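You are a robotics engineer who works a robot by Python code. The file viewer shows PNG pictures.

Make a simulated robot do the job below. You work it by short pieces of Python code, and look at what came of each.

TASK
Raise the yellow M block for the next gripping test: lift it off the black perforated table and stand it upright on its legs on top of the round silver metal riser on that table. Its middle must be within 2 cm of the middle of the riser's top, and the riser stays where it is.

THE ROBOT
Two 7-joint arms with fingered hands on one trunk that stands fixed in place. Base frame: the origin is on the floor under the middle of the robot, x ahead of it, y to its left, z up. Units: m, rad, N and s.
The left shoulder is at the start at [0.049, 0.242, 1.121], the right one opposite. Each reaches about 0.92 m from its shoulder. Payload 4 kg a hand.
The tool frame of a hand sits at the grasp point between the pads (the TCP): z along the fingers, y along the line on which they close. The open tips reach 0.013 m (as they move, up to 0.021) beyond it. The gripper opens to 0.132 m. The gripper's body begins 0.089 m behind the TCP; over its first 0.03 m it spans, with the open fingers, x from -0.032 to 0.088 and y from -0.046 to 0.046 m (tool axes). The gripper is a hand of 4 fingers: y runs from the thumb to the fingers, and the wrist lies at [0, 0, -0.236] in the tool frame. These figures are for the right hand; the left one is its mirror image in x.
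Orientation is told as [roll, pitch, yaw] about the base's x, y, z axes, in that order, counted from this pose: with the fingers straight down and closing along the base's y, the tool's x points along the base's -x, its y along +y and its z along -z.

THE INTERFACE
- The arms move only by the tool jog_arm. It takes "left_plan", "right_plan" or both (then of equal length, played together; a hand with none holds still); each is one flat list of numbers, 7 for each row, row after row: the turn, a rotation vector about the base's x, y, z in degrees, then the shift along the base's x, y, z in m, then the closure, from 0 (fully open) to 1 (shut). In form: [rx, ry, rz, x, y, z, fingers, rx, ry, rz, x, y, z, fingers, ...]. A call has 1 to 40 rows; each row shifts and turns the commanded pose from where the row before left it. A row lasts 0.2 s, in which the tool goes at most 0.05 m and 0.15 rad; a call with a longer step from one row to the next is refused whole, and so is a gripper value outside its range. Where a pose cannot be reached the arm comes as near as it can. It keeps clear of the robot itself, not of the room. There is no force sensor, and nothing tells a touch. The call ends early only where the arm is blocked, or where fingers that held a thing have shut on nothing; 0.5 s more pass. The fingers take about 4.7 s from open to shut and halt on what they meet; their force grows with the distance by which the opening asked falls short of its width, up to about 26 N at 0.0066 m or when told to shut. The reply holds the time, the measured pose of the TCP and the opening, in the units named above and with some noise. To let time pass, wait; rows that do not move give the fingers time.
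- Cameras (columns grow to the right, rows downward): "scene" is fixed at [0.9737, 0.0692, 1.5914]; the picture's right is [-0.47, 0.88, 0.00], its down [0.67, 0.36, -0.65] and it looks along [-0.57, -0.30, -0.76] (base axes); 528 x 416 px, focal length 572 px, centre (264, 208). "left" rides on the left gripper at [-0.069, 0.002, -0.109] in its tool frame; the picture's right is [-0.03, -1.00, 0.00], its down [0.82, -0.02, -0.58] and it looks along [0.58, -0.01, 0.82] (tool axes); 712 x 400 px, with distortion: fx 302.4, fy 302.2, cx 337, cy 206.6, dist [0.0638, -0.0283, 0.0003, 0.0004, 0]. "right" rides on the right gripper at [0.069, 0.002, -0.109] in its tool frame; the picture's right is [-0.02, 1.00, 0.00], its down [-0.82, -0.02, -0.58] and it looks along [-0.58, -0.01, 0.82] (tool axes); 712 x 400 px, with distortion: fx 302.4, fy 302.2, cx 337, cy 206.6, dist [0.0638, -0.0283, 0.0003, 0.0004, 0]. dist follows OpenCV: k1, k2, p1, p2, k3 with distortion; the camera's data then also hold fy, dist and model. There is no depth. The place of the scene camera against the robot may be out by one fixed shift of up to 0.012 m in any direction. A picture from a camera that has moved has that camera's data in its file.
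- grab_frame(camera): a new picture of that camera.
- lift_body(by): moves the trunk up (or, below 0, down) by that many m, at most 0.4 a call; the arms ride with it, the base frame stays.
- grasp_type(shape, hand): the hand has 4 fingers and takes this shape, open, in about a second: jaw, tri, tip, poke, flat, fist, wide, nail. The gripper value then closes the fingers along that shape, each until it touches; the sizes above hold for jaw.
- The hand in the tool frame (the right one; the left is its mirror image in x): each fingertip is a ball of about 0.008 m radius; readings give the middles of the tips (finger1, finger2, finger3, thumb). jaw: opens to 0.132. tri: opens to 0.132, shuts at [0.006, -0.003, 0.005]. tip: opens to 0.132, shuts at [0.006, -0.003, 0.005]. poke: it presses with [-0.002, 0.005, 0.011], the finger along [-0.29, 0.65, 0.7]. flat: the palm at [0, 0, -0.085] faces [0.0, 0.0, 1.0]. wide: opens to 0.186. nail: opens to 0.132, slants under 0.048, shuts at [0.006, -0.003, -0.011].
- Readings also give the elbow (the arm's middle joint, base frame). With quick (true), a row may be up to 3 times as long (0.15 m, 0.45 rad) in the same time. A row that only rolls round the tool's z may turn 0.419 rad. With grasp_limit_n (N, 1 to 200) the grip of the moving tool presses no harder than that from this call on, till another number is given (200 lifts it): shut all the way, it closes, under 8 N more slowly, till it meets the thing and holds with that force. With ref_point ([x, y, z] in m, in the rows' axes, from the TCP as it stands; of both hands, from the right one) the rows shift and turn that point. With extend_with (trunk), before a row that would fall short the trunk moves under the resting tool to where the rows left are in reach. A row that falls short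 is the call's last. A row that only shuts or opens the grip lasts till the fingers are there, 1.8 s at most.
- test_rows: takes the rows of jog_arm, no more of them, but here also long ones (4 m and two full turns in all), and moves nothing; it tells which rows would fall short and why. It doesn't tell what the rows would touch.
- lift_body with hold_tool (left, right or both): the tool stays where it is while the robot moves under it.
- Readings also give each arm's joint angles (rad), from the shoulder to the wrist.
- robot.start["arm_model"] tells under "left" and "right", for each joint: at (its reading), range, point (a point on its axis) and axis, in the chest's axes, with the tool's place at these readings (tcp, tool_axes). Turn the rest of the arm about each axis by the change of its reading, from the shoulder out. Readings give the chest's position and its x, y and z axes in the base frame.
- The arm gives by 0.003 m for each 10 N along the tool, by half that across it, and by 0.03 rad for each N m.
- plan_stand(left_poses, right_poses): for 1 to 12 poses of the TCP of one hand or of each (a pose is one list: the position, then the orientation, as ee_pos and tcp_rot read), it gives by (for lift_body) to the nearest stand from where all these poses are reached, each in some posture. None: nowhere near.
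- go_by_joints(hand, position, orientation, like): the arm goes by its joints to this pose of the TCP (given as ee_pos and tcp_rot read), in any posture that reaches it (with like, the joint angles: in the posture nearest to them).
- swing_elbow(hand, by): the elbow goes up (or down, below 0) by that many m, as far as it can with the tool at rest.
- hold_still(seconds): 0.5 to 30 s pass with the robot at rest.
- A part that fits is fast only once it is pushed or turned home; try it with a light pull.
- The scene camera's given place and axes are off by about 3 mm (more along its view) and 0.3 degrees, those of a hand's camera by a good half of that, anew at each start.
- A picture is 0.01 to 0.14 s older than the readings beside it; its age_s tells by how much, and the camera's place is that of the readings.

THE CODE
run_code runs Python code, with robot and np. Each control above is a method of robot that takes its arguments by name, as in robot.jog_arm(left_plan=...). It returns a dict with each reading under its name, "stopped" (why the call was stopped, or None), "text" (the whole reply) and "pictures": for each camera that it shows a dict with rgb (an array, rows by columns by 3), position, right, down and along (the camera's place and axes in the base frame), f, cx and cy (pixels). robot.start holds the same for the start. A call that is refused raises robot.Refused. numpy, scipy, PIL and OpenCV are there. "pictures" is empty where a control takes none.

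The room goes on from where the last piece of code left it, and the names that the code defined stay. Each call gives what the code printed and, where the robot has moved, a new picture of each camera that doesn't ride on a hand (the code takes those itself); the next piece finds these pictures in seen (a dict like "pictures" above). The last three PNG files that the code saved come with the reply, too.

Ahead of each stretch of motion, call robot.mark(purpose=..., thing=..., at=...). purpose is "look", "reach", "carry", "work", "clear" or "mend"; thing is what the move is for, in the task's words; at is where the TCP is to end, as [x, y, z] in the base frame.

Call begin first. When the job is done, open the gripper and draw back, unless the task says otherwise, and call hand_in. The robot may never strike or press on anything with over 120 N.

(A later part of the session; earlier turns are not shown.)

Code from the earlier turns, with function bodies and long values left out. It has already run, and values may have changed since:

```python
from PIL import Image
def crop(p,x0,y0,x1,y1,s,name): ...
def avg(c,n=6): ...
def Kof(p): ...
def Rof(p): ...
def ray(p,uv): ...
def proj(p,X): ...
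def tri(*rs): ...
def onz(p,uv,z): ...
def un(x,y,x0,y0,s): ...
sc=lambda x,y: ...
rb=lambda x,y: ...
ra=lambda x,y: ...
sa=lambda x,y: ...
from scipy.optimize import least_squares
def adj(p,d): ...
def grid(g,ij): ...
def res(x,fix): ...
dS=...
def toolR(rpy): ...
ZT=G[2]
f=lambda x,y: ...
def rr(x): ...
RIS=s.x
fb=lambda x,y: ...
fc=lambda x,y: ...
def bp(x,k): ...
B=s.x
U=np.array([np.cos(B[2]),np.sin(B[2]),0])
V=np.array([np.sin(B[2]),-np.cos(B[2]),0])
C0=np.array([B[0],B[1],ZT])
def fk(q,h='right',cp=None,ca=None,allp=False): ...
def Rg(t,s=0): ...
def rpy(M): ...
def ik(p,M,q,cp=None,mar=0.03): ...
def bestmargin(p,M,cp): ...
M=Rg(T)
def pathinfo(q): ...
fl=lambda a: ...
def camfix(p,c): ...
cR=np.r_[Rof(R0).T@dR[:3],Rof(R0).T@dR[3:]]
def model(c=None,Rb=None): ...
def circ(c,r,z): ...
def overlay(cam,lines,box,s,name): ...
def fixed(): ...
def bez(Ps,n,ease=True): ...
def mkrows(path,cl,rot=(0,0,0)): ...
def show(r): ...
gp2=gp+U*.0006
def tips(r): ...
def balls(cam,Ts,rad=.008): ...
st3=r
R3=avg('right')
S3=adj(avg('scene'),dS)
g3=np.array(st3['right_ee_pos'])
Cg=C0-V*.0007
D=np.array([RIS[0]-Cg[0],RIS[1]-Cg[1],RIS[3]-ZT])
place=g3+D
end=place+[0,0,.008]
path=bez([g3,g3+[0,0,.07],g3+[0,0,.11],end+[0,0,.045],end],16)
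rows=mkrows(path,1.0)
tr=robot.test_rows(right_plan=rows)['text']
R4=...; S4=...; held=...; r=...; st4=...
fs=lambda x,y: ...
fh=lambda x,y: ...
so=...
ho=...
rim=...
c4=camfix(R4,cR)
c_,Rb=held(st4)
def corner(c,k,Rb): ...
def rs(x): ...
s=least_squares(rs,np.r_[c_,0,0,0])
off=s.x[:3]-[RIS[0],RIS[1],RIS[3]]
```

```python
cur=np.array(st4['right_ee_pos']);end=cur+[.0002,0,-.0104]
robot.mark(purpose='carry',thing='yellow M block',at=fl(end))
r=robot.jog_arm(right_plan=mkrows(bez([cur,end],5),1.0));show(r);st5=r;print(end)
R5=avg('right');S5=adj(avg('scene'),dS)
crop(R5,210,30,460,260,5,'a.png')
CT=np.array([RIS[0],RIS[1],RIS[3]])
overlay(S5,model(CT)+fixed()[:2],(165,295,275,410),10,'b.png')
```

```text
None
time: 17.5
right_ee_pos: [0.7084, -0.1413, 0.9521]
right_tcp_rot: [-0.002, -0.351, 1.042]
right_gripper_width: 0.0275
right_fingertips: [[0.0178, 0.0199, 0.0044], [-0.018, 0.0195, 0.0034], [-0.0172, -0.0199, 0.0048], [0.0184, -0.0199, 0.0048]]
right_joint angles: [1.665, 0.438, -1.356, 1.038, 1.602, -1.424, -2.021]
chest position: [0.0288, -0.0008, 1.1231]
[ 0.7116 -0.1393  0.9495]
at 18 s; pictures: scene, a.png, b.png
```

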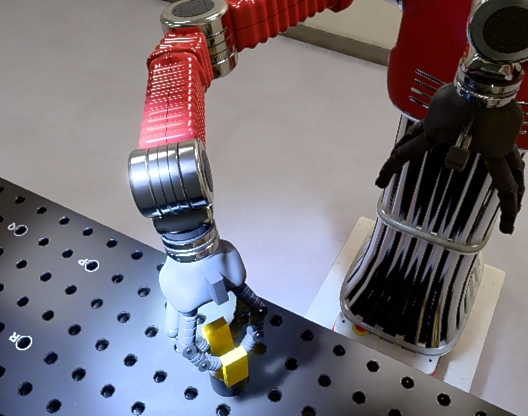

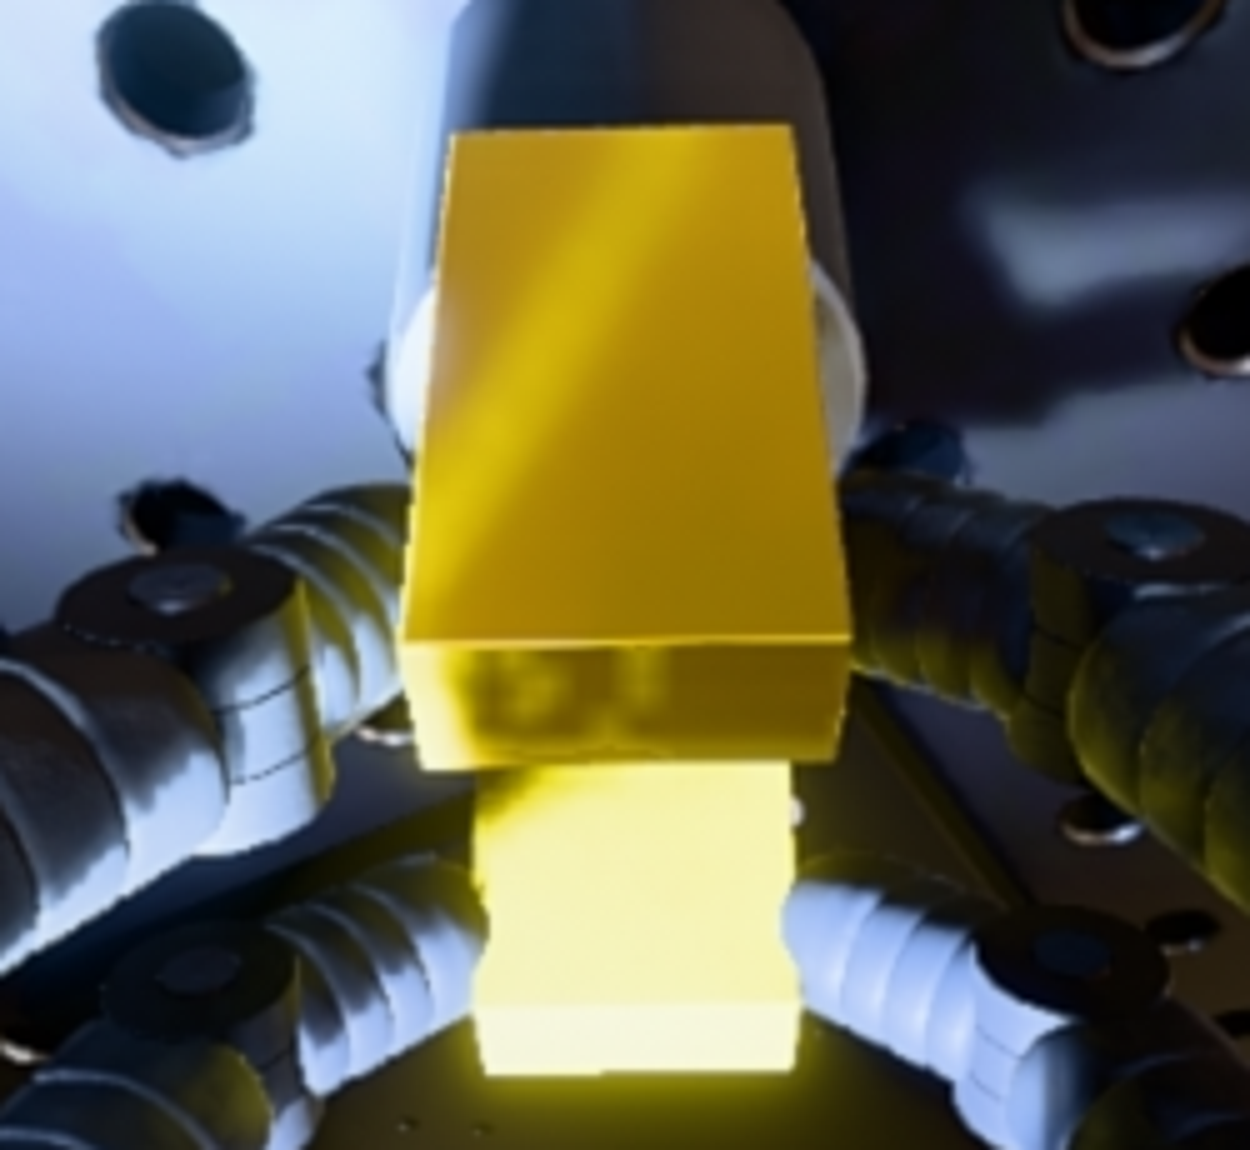

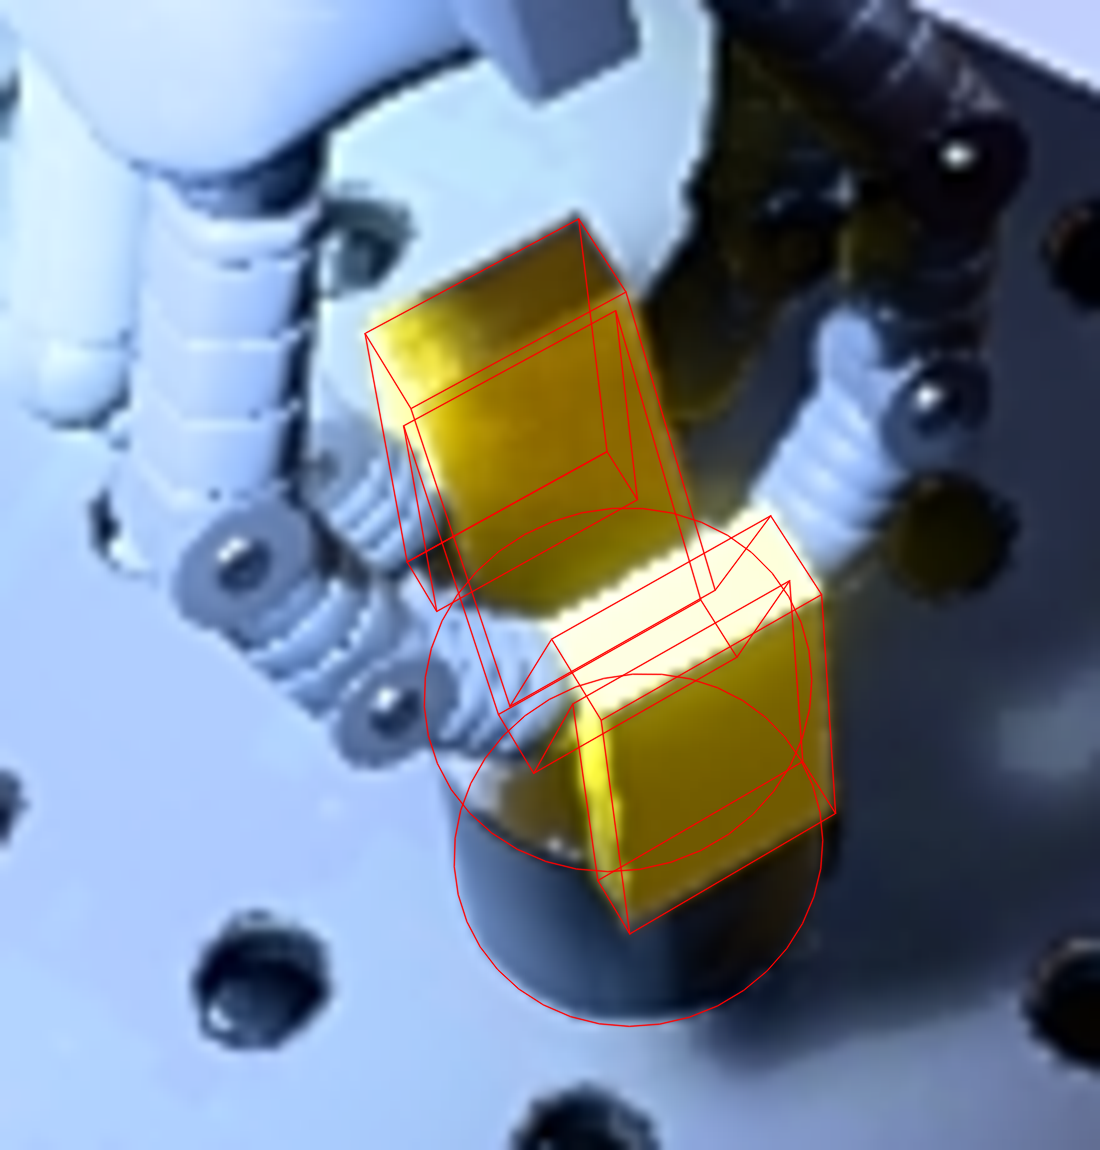

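```python
def fkr(r): return fk(np.array(r['right_joint angles']),cp=np.array(r['chest position']),ca=np.array(r['chest axes']).T)[0]
print(fkr(st4)-fkr(st3),fkr(st5)-fkr(st3),D)
crop(S5,165,295,275,410,10,'a.png')
im=R5['rgb'].astype(float);q=dict(R5);q['rgb']=(255*(im/255)**.6).astype(np.uint8)
crop(q,270,5,400,140,8,'b.png')
```

```text
[-0.0155  0.1059  0.059 ] [-0.0165  0.1037  0.0499] [-0.0153  0.1052  0.0496]
at 18 s; pictures: a.png, b.png
```

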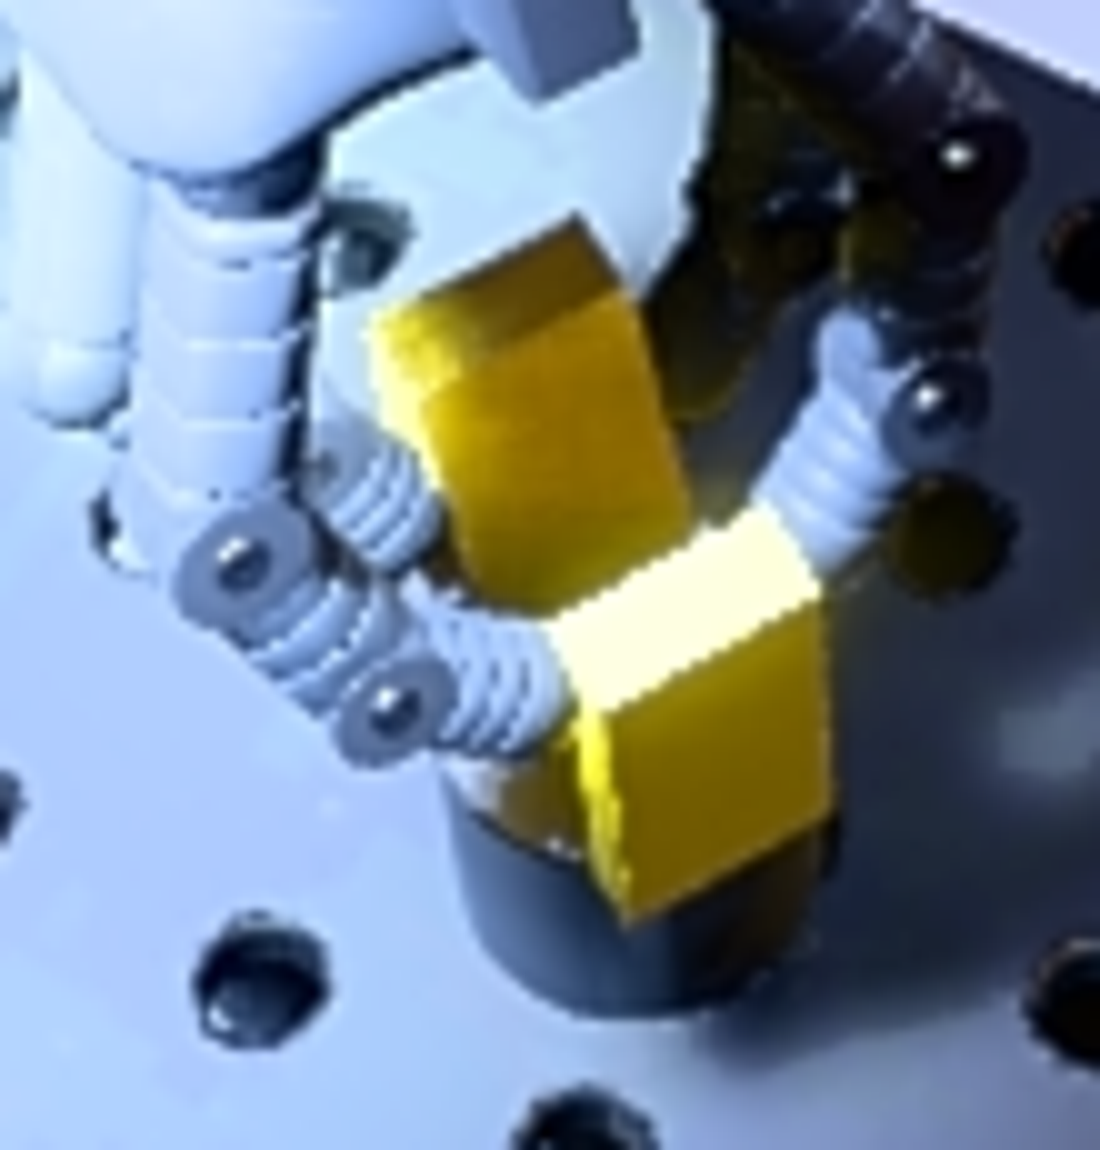

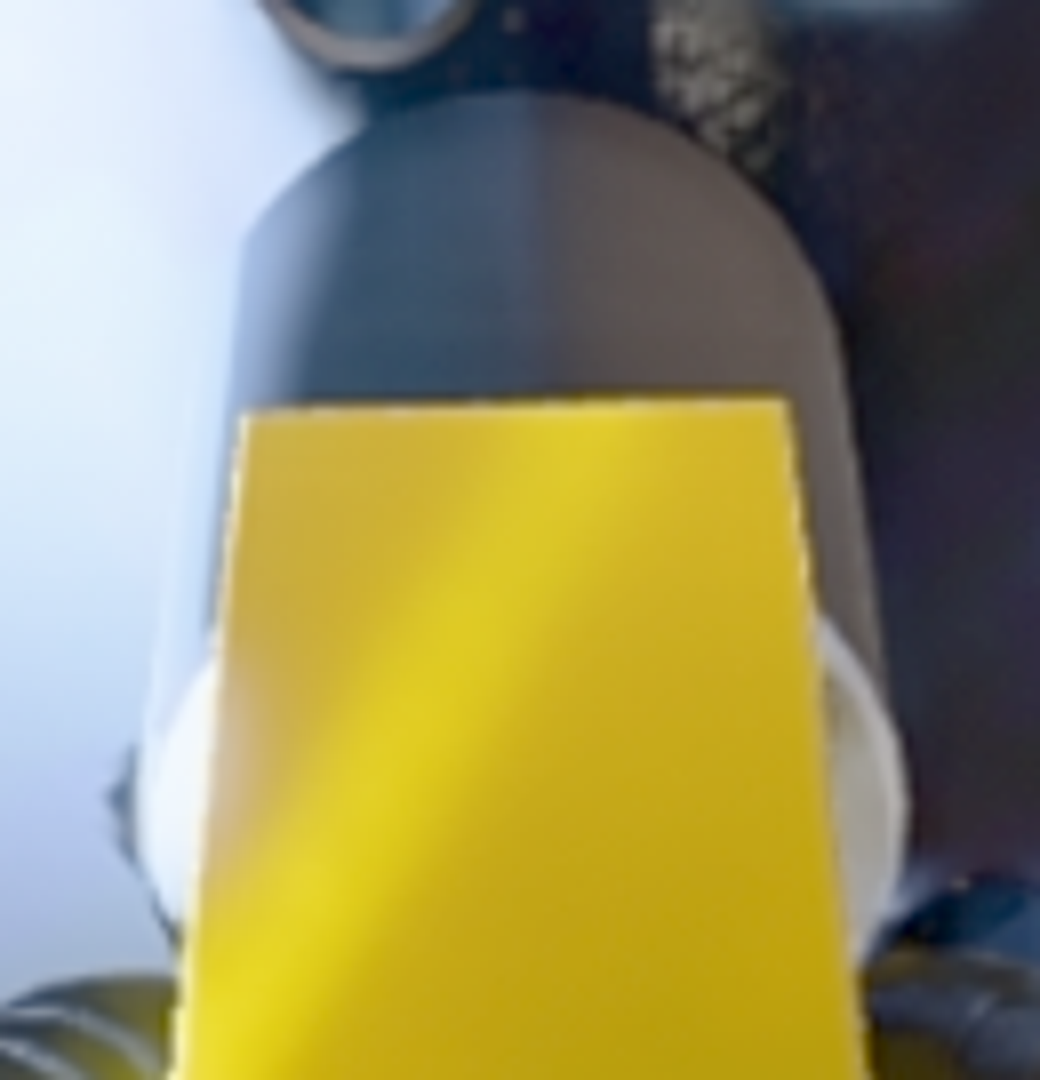

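```python
fk8=lambda x,y:un(x,y,270,5,8)
so=[(fs(364,322),(-1,1,1)),(fs(577,210),(-1,-1,1)),(fs(604,716),(1,1,1)),(fs(823,590),(1,-1,1)),(fs(836,808),(1,-1,0)),(fs(632,928),(1,1,0))]
ho=[(fh(452,131),(-1,1,0)),(fh(793,123),(-1,-1,0)),(fh(402,642),(-1,1,1)),(fh(851,636),(-1,-1,1)),(fh(487,1076),(1,1,1)),(fh(793,1069),(1,-1,1))]
rim=[fk8(*a) for a in[(215,645),(170,705),(138,800),(150,880),(180,935),(820,615),(875,690),(908,790),(897,880),(862,950)]]
rimb=[fk8(*a) for a in[(255,222),(330,145),(420,100),(520,86),(620,102),(700,142),(790,228)]]
c4=camfix(R5,cR);c_,Rb=held(st5);S4_=S4;S4=S5
def rs2(x):
    cam=adj(c4,np.r_[x[3:6],0,0,0])
    return np.r_[rs(x),[(np.linalg.norm(onz(cam,u,ZT)[:2]-RIS[:2])-.0247)*1200 for u in rimb]]
for fn in(rs,rs2):
    s=least_squares(fn,np.r_[c_,0,0,0]);off=s.x[:3]-[RIS[0],RIS[1],RIS[3]]
    print(off*1000,off@U*1000,off@V*1000,s.x[3:]*1000,s.fun.round(1))
print(R5['position']-R3['position'],R4['position']-R3['position'])
```

```text
[-0.4832 -0.4312  1.04  ] -0.6152842172155524 -0.20208352012396932 [-0.9325 -0.2424 -0.0175] [-0.   0.2 -0.1  0.  -0.4 -0.6 -0.4 -0.4 -0.3 -0.3 -0.4 -0.3 -0.2  0.8
 -0.7  0.2 -0.7  0.9  0.2 -0.4  1.2 -0.9  0.9 -0.9 -1.3 -0.5  0.4 -0.1
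 -1.3 -0.6 -0.4  0.1 -0.3 -1.2]
[-0.5067 -0.463   0.9972] -0.6546160986457155 -0.2065569437008825 [-0.9662 -0.2919 -0.0399] [-0.   0.2 -0.1  0.  -0.4 -0.6 -0.4 -0.4 -0.3 -0.3 -0.4 -0.3 -0.2  0.9
 -0.7  0.2 -0.7  0.9  0.2 -0.4  1.2 -0.9  0.9 -0.9 -1.3 -0.5  0.5 -0.1
 -1.4 -0.5 -0.3  0.1 -0.3 -1.2 -0.1  0.   0.  -0.1 -0.1 -0.2  0.1]
[-0.0159  0.1043  0.0488] [-0.0153  0.106   0.0578]
at 18 s; pictures: none, as the robot has not moved
```

```python
cur=np.array(st5['right_ee_pos']);away=cur-M[:,2]*.13+[-.07,-.02,0]
robot.mark(purpose='clear',thing='yellow M block',at=fl(away))
r=robot.jog_arm(right_plan=[0,0,0,0,0,0,.55]);show(r);st6=r
R6=avg('right',3);S6=adj(avg('scene',3),dS)
crop(R6,210,30,460,260,5,'a.png')
overlay(S6,model(CT)+fixed()[:2],(165,295,275,410),10,'b.png')
```

```text
None
time: 19.1
right_ee_pos: [0.7094, -0.1402, 0.9511]
right_tcp_rot: [-0.002, -0.351, 1.042]
right_gripper_width: 0.0586
right_fingertips: [[0.0181, 0.0368, 0.0049], [-0.0184, 0.0369, 0.0048], [-0.0179, -0.037, 0.0056], [0.0175, -0.0379, 0.0048]]
right_joint angles: [1.663, 0.435, -1.356, 1.035, 1.6, -1.424, -2.023]
chest position: [0.029, -0.0008, 1.123]
at 19 s; pictures: scene, a.png, b.png
```

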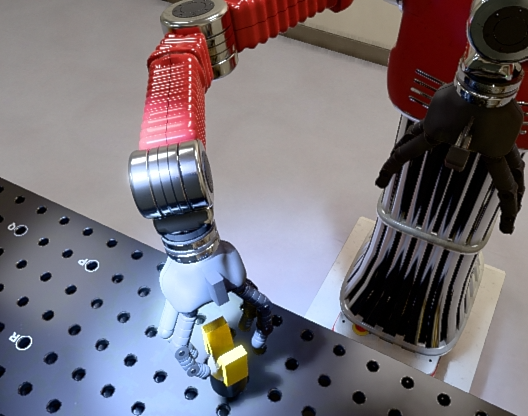

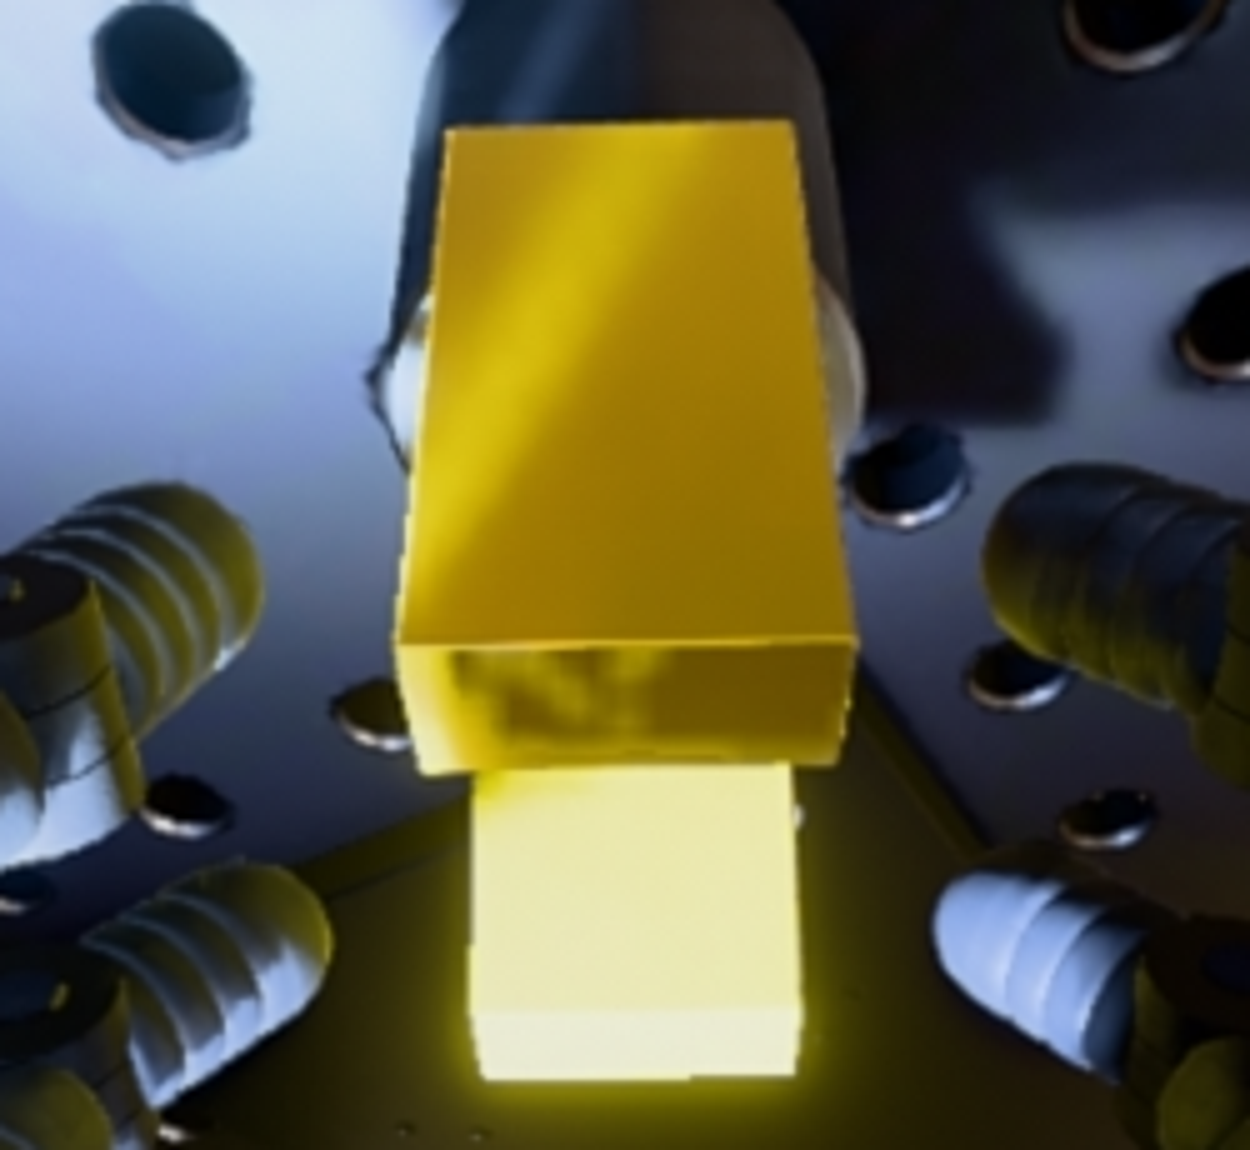

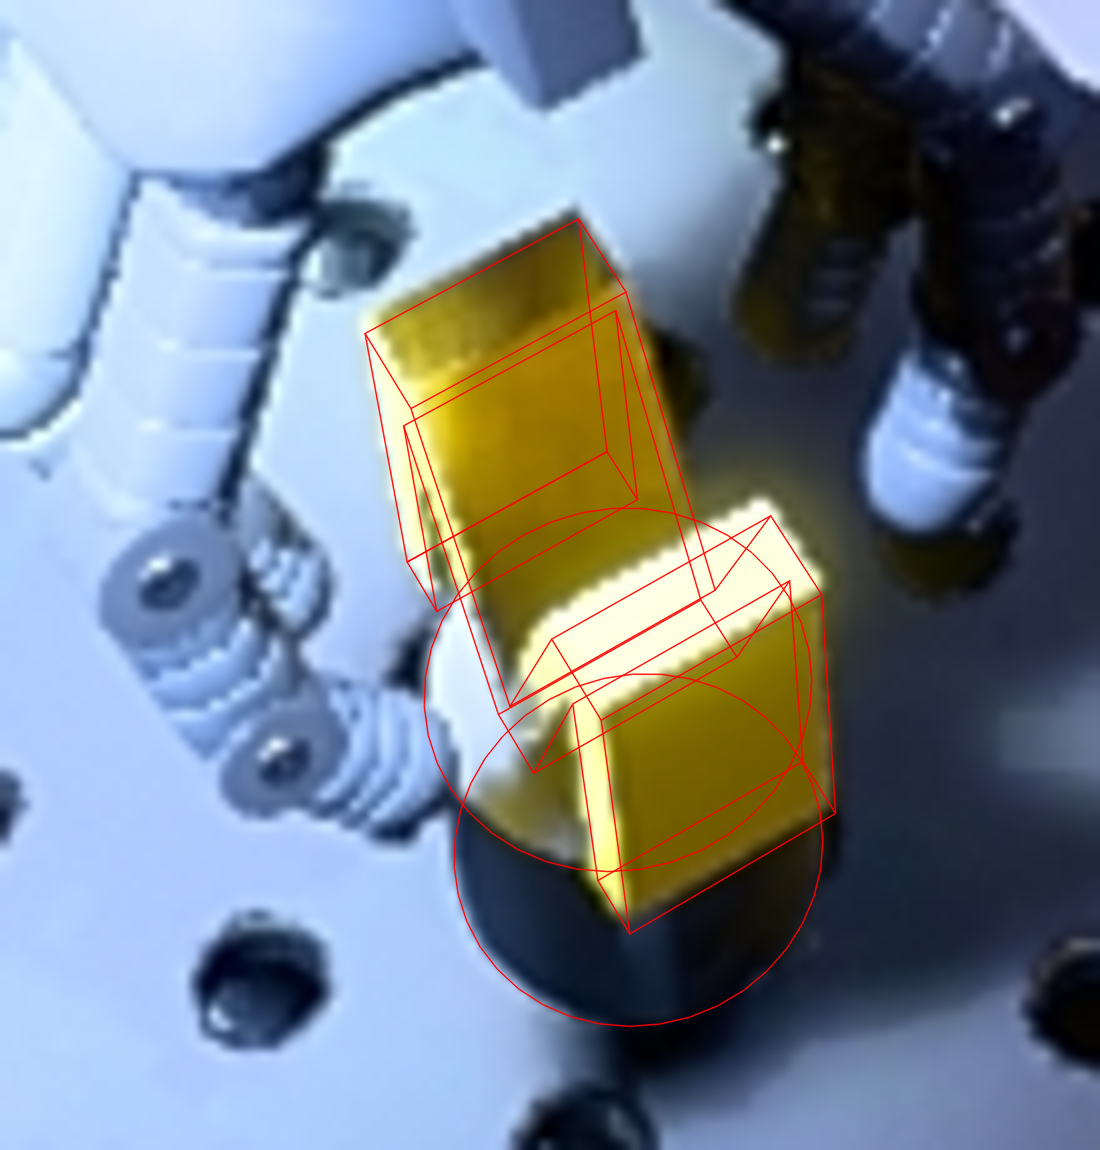

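```python
cur=np.array(st6['right_ee_pos'])
path=bez([cur,cur-M[:,2]*.08,cur-M[:,2]*.12,away],14)
rows=mkrows(path,np.linspace(.55,0,15)[1:])
tr=robot.test_rows(right_plan=rows)['text'];print(tr)
if tr.startswith('every'):
    robot.mark(purpose='clear',thing='yellow M block',at=fl(away))
    r=robot.jog_arm(right_plan=rows);show(r)
    R7=avg('right');S7=adj(avg('scene'),dS)
    Image.fromarray(R7['rgb']).resize((1424,800),Image.BICUBIC).save('a.png')
    overlay(S7,model(CT)+fixed()[:2],(165,295,275,410),10,'b.png')
    overlay(camfix(R7,cR),model(CT)+fixed()[:2],(220,0,380,160),7,'c.png')
```

```text
every row is in reach
right fingertips at the last pose, as now bent (base frame): [[0.576, -0.195, 1.062], [0.593, -0.166, 1.075], [0.657, -0.203, 1.075], [0.641, -0.233, 1.062]]
None
time: 22.4
right_ee_pos: [0.6156, -0.2011, 1.0705]
right_tcp_rot: [-0.002, -0.351, 1.042]
right_gripper_width: 0.1213
right_fingertips: [[0.0181, 0.0713, 0.0049], [-0.0182, 0.0716, 0.0052], [-0.0187, -0.0727, 0.0051], [0.0184, -0.0714, 0.0051]]
right_joint angles: [1.827, 0.717, -1.292, 1.435, 1.733, -1.616, -1.847]
chest position: [0.0291, -0.0008, 1.123]
at 22 s; pictures: scene, a.png, b.png, c.png
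```

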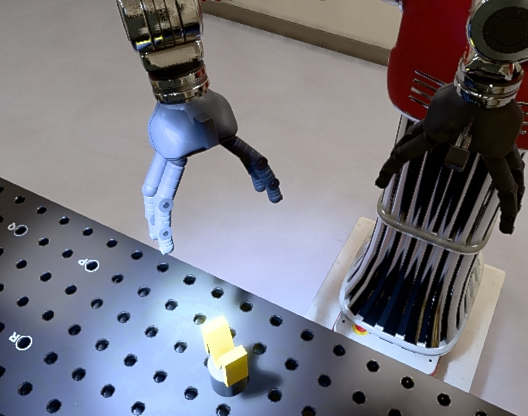

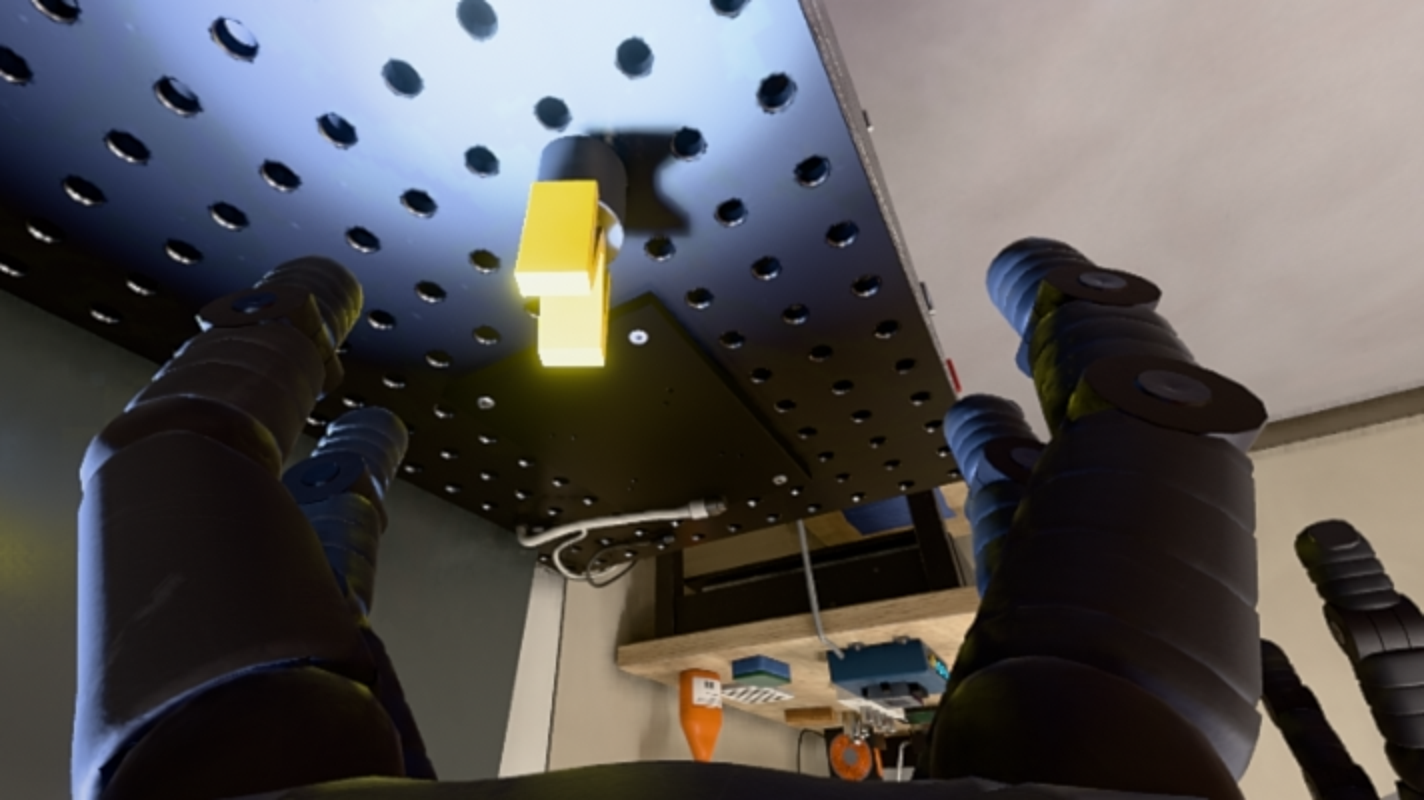

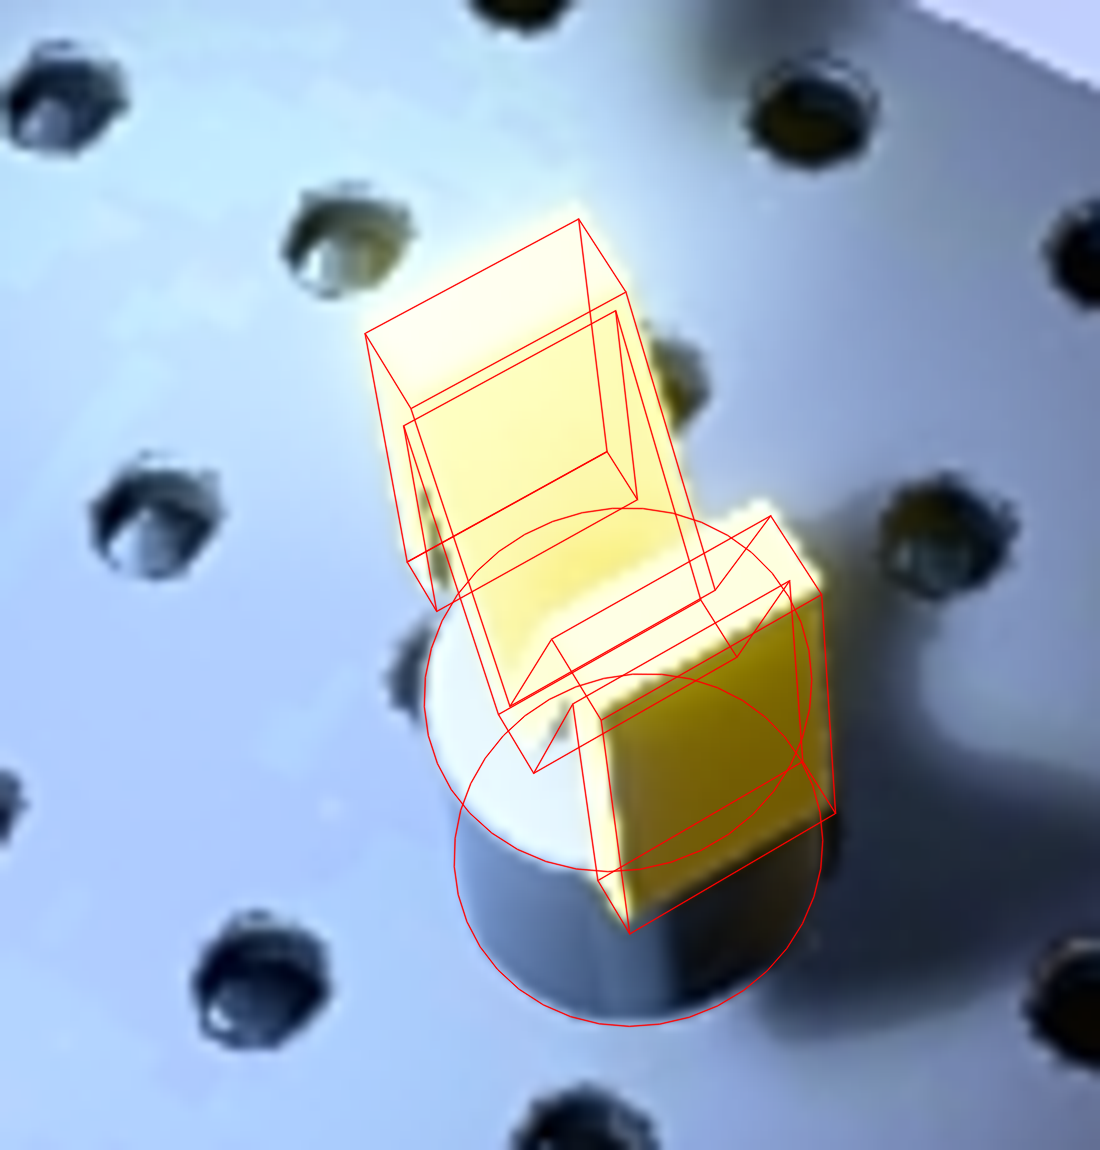

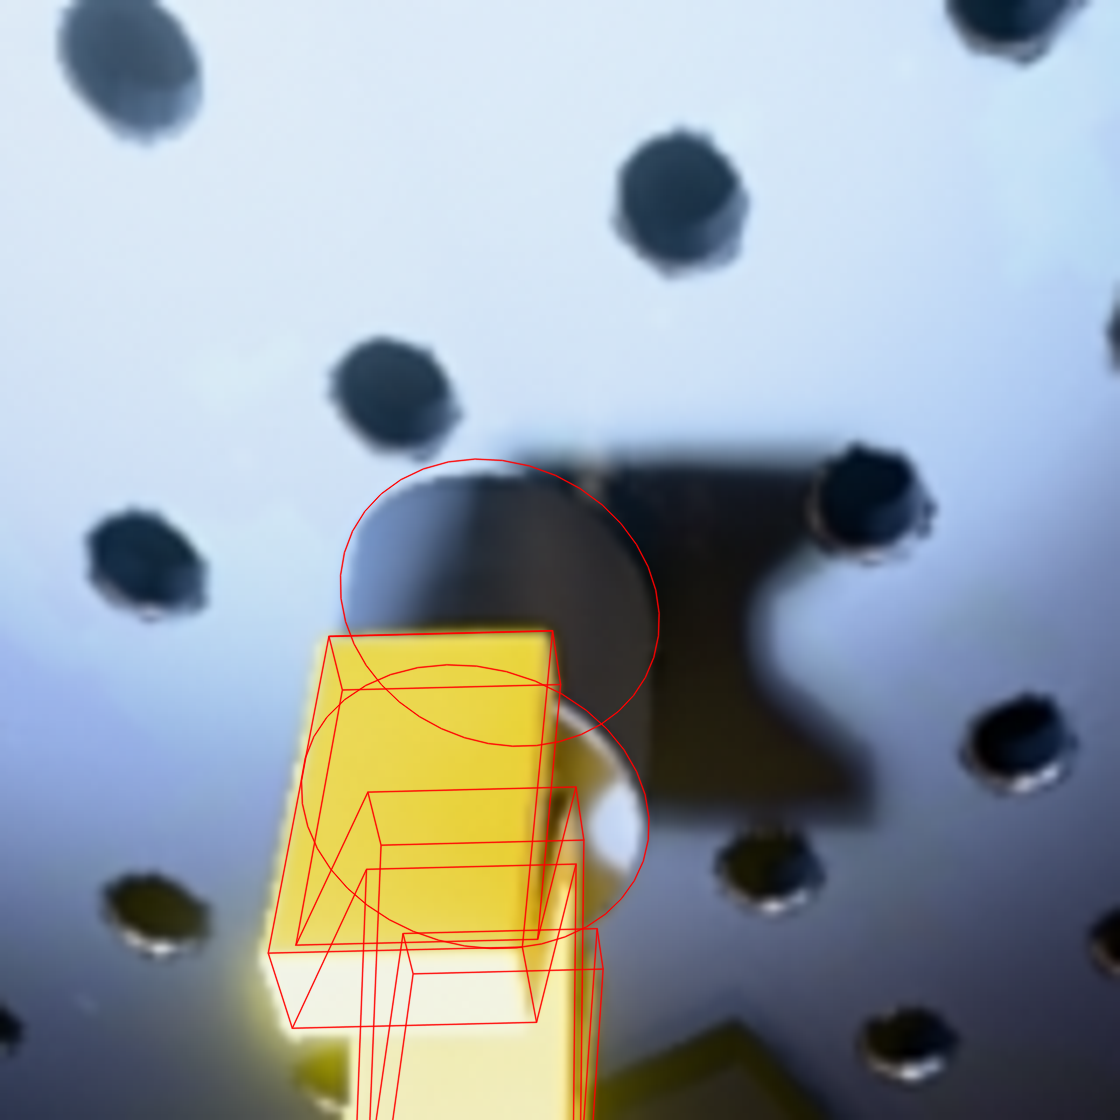

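Request:
hand_in()

```text
Handed in.
```

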